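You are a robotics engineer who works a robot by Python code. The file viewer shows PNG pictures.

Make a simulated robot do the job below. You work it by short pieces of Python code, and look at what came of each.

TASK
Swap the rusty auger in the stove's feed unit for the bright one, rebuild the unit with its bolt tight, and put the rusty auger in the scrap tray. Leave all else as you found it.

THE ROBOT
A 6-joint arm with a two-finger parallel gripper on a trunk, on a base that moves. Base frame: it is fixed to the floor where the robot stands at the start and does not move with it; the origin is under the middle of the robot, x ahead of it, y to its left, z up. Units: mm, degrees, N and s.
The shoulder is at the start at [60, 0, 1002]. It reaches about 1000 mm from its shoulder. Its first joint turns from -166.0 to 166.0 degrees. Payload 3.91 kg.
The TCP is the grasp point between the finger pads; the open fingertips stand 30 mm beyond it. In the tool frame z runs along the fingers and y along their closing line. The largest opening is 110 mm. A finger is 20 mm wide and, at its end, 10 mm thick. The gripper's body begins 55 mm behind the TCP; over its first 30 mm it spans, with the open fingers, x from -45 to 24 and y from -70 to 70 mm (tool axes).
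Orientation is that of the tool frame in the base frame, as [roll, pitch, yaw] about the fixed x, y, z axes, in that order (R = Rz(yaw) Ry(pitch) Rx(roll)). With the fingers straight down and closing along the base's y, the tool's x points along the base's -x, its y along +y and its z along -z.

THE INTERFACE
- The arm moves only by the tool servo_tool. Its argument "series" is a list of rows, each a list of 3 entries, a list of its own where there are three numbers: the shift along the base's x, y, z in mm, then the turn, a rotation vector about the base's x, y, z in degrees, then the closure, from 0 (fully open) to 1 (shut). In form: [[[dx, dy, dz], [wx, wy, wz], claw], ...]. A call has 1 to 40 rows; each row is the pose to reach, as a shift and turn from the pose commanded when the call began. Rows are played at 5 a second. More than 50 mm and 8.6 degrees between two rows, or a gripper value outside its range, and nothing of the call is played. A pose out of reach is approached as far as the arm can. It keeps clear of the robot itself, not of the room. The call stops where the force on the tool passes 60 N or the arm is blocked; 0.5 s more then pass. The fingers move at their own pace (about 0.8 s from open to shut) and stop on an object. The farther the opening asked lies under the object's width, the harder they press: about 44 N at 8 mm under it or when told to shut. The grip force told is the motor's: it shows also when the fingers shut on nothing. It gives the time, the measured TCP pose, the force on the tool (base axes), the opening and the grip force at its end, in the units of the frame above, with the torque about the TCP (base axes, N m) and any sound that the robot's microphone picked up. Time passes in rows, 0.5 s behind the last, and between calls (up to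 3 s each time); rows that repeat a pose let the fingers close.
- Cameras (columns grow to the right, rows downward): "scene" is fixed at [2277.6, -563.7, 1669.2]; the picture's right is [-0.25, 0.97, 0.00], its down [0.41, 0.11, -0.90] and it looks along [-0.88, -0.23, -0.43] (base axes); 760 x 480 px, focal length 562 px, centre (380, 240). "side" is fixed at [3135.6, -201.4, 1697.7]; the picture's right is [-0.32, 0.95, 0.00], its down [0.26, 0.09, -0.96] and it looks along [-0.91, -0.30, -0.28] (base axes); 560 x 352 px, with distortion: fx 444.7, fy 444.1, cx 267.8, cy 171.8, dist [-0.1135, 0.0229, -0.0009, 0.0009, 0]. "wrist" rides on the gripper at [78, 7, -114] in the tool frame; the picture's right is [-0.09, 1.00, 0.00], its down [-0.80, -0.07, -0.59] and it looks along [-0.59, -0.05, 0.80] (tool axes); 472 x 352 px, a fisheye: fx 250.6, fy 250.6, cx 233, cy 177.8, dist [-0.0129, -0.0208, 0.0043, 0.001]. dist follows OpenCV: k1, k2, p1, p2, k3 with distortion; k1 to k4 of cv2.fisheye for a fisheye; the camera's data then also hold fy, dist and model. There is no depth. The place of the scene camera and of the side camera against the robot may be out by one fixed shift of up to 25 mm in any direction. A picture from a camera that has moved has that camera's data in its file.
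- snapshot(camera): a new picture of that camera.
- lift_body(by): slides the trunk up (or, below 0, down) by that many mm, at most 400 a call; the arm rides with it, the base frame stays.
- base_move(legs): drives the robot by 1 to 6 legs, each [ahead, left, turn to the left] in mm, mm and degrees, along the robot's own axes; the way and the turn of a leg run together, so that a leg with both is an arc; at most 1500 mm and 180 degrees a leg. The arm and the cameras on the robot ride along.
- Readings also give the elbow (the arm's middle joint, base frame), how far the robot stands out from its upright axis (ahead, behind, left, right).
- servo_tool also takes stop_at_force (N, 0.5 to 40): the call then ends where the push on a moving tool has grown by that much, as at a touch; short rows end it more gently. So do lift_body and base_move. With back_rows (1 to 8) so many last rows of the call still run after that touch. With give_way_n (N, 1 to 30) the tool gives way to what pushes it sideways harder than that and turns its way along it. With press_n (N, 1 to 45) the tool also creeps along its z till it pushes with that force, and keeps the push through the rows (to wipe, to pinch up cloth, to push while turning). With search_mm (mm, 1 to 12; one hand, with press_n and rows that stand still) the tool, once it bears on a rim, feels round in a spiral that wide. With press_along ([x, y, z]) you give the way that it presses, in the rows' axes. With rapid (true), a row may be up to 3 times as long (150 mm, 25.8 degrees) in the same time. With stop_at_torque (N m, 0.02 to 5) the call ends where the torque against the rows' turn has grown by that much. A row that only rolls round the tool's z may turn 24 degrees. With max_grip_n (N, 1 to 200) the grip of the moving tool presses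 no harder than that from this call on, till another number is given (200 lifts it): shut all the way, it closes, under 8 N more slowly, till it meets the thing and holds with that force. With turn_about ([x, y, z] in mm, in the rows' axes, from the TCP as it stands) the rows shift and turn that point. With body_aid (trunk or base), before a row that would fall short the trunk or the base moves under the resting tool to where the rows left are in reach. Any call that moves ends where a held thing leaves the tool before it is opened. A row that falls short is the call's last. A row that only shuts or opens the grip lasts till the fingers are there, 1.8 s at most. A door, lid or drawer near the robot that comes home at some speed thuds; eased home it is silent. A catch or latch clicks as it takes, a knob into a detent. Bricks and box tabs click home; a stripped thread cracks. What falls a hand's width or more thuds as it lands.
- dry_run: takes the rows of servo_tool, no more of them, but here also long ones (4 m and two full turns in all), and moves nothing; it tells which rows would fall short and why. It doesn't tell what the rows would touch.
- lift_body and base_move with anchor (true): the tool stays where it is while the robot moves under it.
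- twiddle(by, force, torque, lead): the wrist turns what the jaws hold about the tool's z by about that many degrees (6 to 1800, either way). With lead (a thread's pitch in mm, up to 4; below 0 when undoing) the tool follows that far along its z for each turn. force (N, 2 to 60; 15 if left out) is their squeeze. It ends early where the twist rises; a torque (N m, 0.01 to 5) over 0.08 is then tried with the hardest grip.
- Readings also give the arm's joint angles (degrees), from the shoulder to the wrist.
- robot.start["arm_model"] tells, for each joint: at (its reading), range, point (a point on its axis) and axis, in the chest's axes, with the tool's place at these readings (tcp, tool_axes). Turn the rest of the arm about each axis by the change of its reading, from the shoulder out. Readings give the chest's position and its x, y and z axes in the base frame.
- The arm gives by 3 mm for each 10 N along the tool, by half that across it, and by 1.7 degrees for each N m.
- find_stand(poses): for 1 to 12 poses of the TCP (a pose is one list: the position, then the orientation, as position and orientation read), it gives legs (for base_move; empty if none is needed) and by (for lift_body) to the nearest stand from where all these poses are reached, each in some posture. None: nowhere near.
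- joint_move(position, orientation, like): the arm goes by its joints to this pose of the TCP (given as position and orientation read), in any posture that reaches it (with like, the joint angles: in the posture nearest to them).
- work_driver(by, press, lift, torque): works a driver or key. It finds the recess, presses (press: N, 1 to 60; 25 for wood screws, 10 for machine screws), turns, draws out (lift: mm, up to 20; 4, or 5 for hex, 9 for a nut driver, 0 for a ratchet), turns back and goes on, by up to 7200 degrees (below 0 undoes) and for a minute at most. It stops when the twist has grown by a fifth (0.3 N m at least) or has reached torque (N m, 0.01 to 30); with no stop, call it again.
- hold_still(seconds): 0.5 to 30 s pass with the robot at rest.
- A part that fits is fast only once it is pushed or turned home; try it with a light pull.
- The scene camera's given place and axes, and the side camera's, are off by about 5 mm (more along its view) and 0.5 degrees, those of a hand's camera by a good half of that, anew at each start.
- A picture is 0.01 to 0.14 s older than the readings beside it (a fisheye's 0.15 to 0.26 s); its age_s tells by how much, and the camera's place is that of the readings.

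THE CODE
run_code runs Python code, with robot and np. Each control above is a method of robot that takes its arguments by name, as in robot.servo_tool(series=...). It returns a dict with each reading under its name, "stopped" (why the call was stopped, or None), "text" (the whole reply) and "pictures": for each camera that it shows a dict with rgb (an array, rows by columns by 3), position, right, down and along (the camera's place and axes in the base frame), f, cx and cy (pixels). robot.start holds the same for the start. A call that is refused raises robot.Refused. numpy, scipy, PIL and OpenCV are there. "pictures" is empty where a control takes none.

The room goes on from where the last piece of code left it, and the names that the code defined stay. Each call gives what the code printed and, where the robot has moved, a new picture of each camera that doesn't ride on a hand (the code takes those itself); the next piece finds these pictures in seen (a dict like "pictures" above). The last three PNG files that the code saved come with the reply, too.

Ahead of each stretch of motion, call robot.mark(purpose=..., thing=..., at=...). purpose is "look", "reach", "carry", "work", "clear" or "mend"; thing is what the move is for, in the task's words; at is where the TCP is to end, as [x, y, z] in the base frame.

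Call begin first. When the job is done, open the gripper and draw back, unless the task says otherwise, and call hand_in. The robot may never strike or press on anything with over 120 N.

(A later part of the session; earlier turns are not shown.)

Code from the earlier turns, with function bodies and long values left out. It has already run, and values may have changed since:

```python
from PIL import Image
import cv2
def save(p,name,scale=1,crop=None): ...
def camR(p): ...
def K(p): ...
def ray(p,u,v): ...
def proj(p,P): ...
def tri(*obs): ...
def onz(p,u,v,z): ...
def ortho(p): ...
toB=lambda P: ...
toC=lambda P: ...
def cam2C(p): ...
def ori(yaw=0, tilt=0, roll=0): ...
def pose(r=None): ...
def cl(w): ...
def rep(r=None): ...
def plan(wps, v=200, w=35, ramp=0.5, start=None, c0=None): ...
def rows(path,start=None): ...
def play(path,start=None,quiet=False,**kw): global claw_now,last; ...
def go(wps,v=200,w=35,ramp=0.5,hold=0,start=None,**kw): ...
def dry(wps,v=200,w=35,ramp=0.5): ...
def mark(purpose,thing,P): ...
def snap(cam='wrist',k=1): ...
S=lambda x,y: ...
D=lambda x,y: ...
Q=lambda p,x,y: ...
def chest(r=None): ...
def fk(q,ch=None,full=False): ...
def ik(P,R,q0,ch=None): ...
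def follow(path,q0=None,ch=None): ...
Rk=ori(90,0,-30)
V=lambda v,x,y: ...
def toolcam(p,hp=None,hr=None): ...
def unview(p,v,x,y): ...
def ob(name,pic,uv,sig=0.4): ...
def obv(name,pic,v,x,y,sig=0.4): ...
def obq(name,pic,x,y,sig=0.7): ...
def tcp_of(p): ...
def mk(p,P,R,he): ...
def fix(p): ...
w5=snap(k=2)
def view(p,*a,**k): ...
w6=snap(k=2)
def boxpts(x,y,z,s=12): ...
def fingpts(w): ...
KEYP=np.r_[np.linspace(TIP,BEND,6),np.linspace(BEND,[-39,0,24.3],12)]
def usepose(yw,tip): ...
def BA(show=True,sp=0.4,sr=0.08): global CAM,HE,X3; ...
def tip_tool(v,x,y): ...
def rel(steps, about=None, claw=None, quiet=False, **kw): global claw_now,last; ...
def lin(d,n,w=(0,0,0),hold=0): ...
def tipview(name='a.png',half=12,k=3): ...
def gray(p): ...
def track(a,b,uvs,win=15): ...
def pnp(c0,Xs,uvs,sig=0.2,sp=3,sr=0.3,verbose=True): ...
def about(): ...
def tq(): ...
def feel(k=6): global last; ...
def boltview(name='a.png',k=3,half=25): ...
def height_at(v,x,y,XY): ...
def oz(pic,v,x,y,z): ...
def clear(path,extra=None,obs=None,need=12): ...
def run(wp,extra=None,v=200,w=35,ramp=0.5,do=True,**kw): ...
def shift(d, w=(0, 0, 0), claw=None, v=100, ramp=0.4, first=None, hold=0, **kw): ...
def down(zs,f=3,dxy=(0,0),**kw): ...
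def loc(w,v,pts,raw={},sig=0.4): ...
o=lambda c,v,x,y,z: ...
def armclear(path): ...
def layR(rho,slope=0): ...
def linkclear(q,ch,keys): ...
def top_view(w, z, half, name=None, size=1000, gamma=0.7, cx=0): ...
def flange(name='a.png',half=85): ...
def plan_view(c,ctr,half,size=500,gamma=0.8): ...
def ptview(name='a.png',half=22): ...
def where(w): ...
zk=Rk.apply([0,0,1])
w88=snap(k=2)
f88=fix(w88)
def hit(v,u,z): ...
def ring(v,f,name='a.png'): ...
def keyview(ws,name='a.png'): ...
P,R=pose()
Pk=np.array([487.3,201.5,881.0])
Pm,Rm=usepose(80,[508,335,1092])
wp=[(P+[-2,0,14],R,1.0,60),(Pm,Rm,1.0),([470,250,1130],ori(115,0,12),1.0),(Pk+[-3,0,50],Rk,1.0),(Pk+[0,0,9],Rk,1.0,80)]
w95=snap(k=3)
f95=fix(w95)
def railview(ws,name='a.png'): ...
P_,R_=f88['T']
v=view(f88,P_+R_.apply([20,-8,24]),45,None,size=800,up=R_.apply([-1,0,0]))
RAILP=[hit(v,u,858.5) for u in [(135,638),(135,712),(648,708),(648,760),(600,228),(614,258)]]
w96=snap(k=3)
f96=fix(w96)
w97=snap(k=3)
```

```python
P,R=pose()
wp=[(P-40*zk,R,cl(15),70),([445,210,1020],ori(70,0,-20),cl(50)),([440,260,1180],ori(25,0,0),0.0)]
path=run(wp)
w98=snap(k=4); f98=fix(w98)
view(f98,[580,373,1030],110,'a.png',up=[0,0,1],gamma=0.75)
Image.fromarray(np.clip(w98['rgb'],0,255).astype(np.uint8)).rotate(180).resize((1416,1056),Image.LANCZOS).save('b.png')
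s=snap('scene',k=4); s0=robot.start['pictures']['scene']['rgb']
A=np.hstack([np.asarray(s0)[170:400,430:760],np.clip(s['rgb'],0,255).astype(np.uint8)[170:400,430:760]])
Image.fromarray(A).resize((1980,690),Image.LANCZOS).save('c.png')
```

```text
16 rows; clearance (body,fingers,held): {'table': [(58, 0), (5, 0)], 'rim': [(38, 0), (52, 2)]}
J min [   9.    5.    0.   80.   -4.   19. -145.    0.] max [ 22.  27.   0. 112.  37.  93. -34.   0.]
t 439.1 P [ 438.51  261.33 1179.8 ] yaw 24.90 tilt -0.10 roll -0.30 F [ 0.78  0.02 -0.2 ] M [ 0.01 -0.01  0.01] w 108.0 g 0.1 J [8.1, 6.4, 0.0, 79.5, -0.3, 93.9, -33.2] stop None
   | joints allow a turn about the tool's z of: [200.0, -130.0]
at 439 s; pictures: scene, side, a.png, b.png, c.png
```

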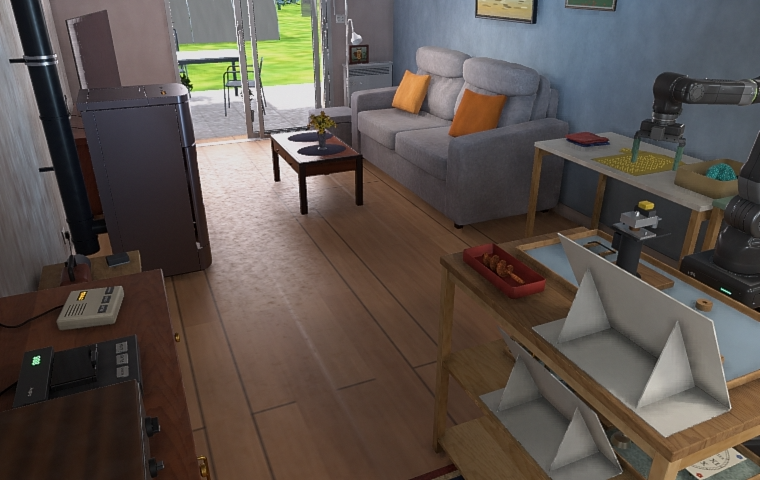

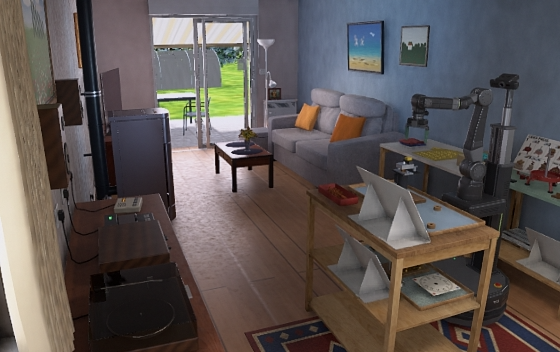

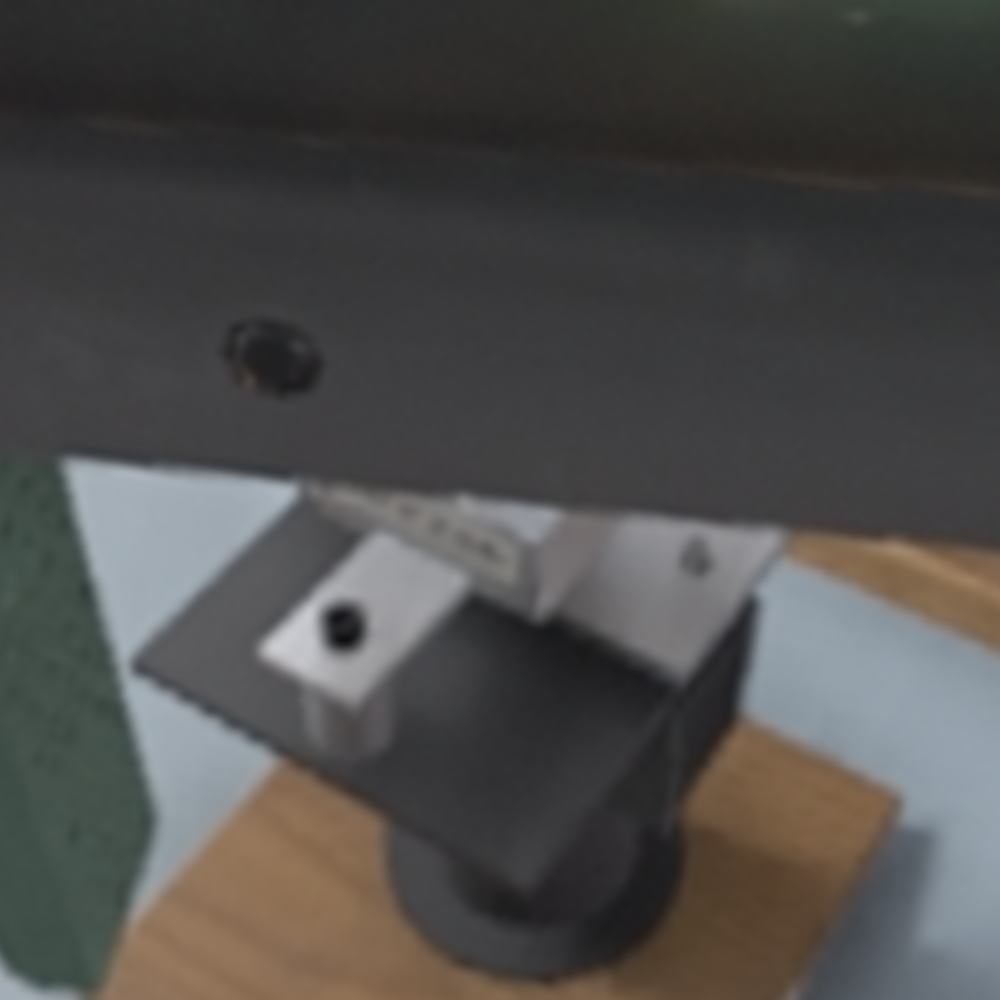

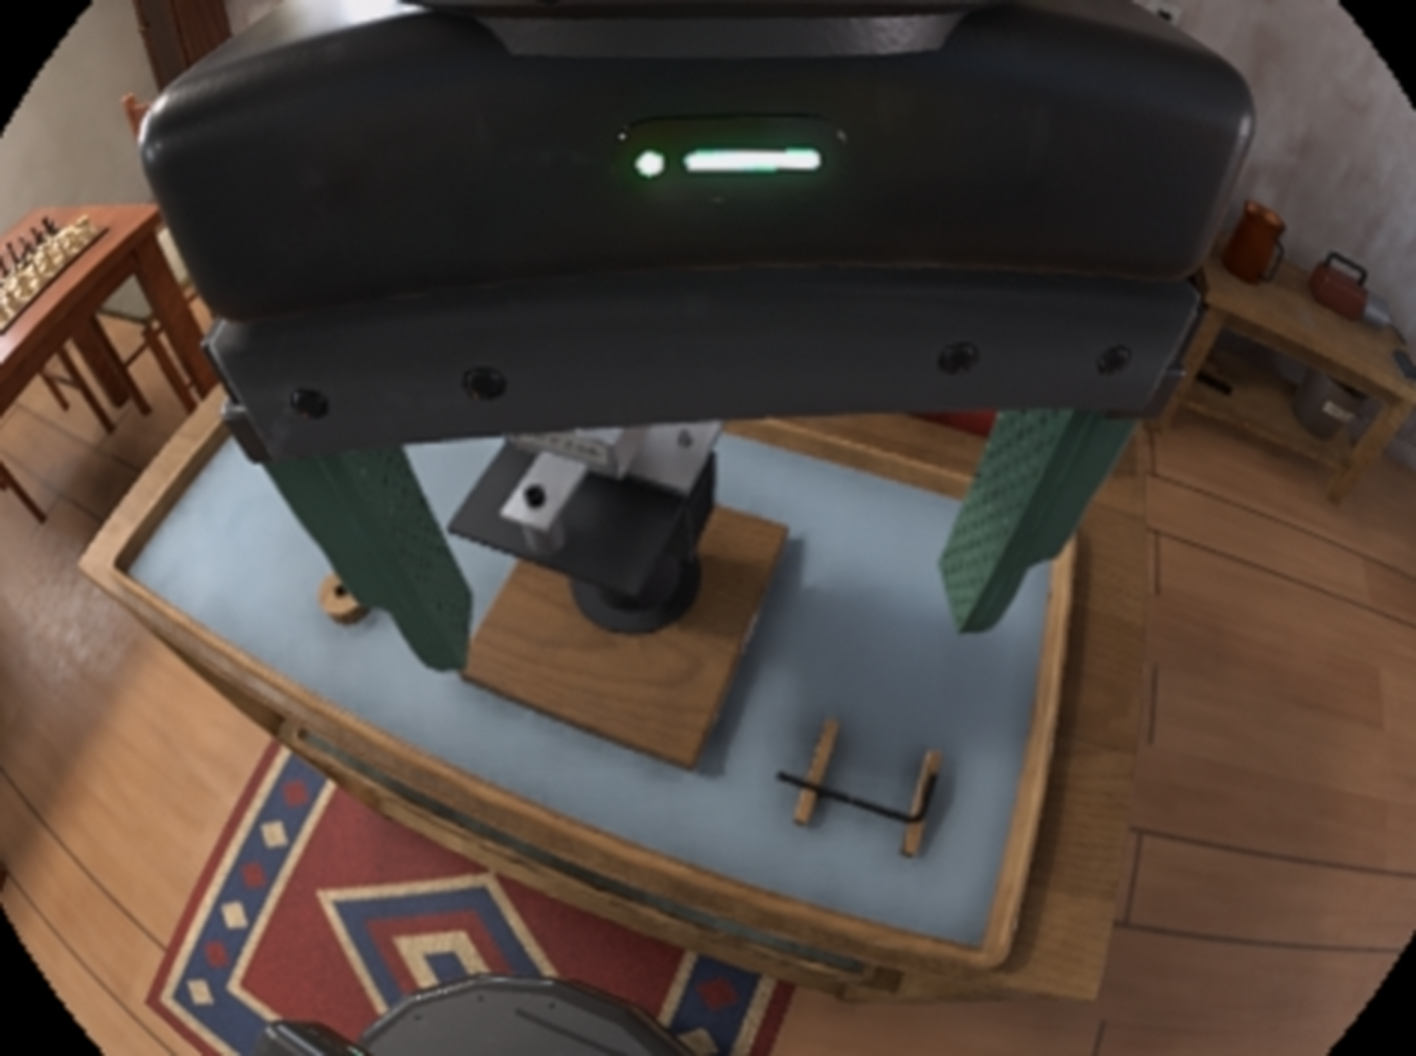

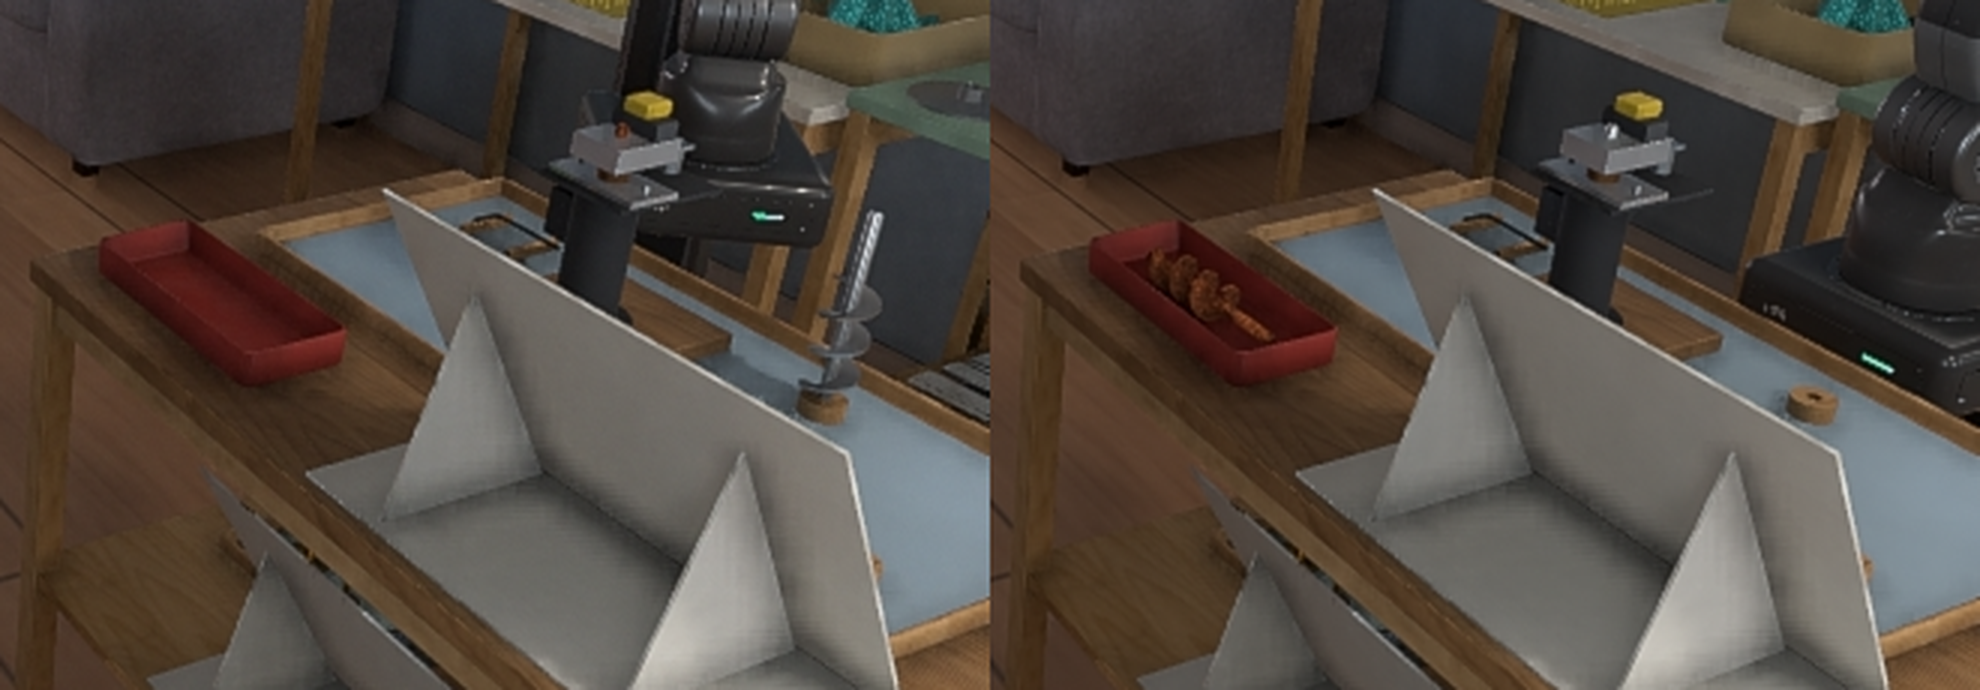

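```python
im=Image.fromarray(np.clip(w98['rgb']*1.4,0,255).astype(np.uint8)).rotate(180).crop((420,112,468,156)).resize((960,880),Image.LANCZOS); im.save('a.png')
a=cv2.GaussianBlur(np.asarray(s0).astype(np.float32),(0,0),1); b=cv2.GaussianBlur(s['rgb'].astype(np.float32),(0,0),1)
b*=np.median(a/(b+1e-3))
Image.fromarray(np.clip(np.abs(a-b)*5,0,255).astype(np.uint8)).resize((1520,960)).save('b.png')
A=np.hstack([np.asarray(s0)[195:255,605:675],np.clip(s['rgb'],0,255).astype(np.uint8)[195:255,605:675]])
Image.fromarray((255*(A/255.)**0.7).astype(np.uint8)).resize((1680,720),Image.LANCZOS).save('c.png')
```

```text
at 439 s; pictures: a.png, b.png, c.png
```

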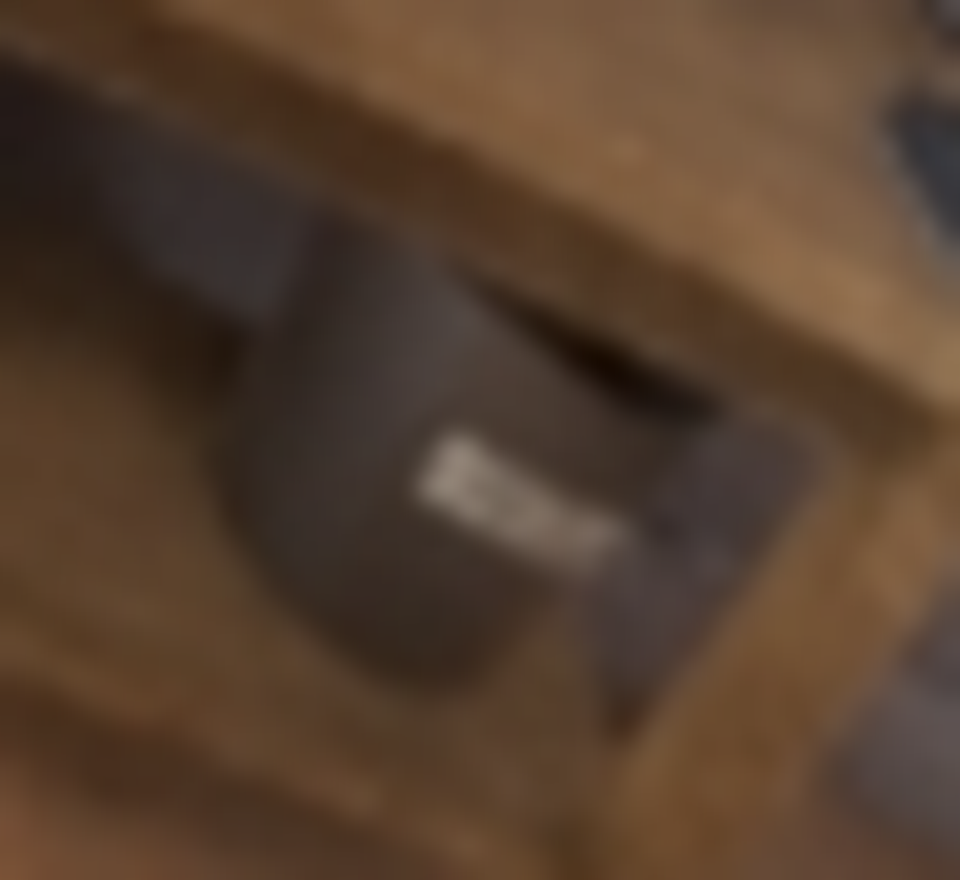

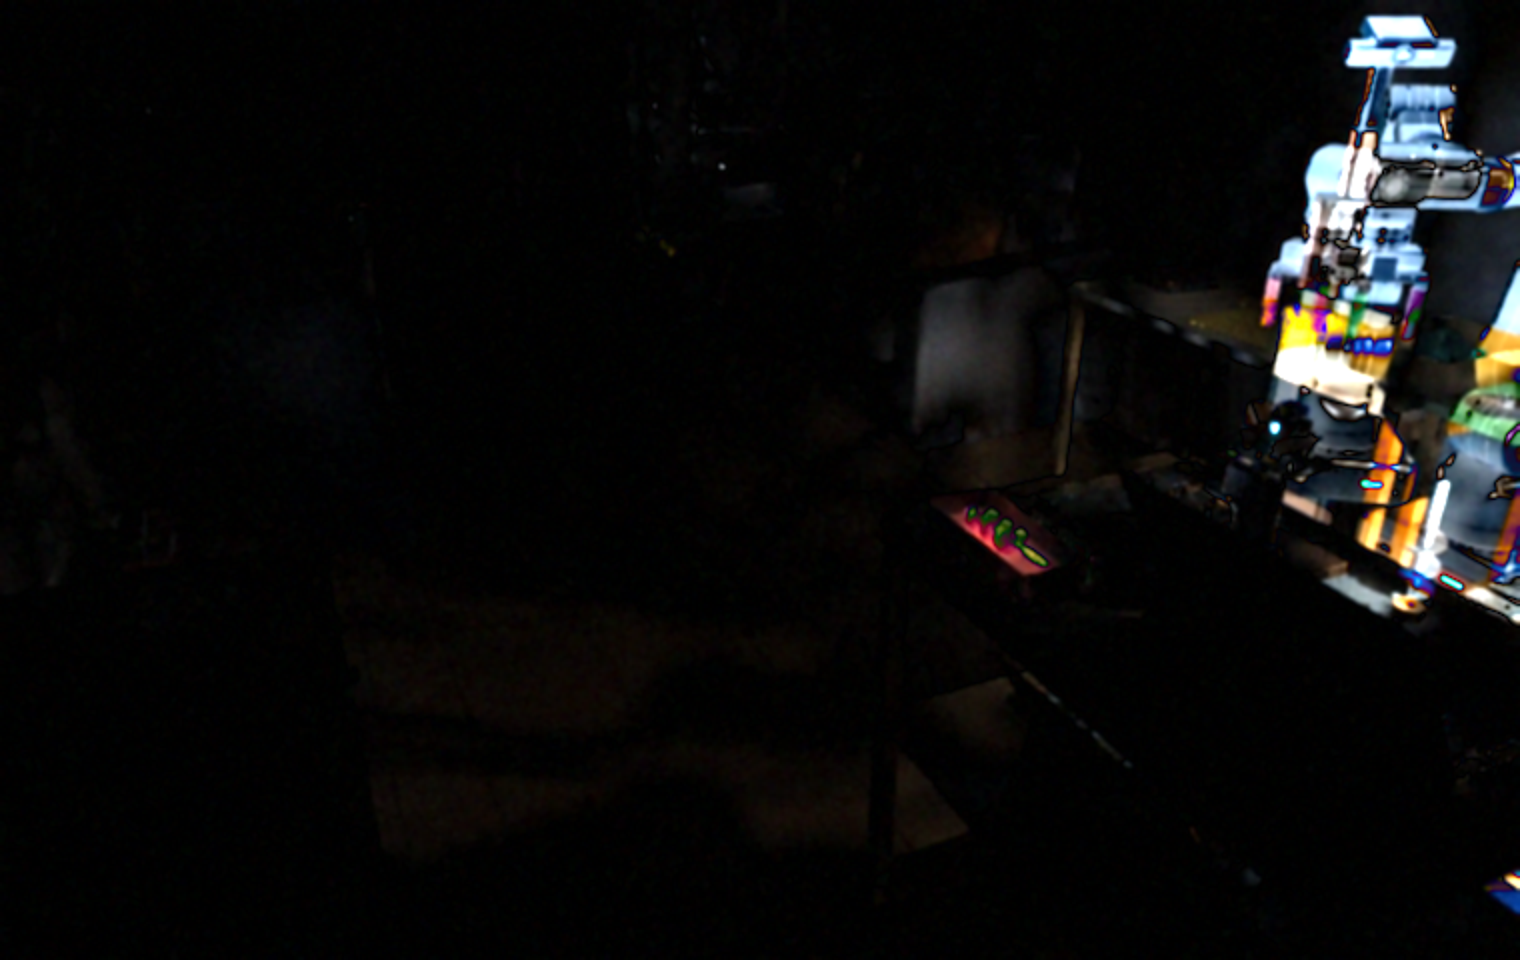

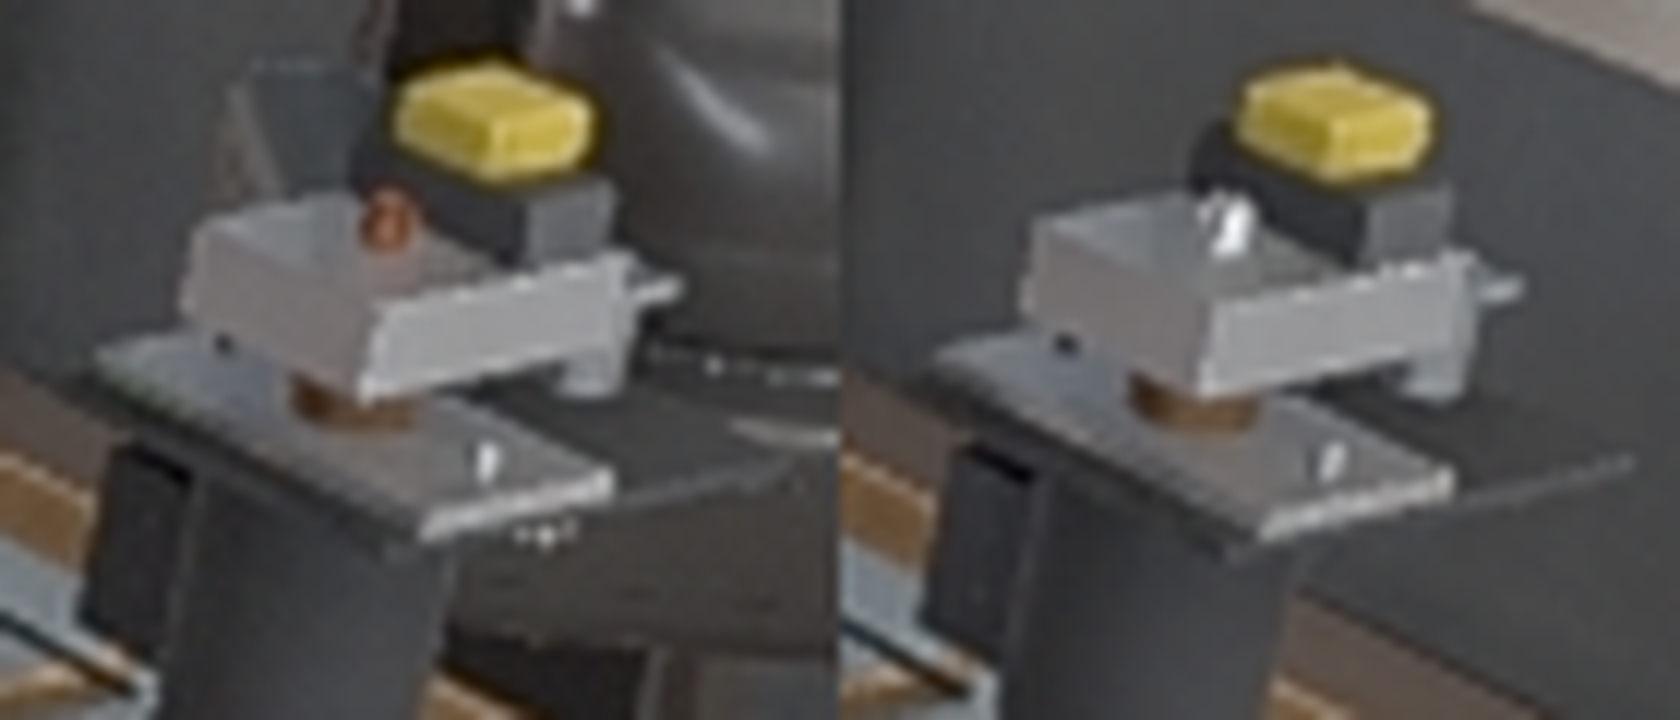

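Request:
hand_in()

```text
Handed in.
```

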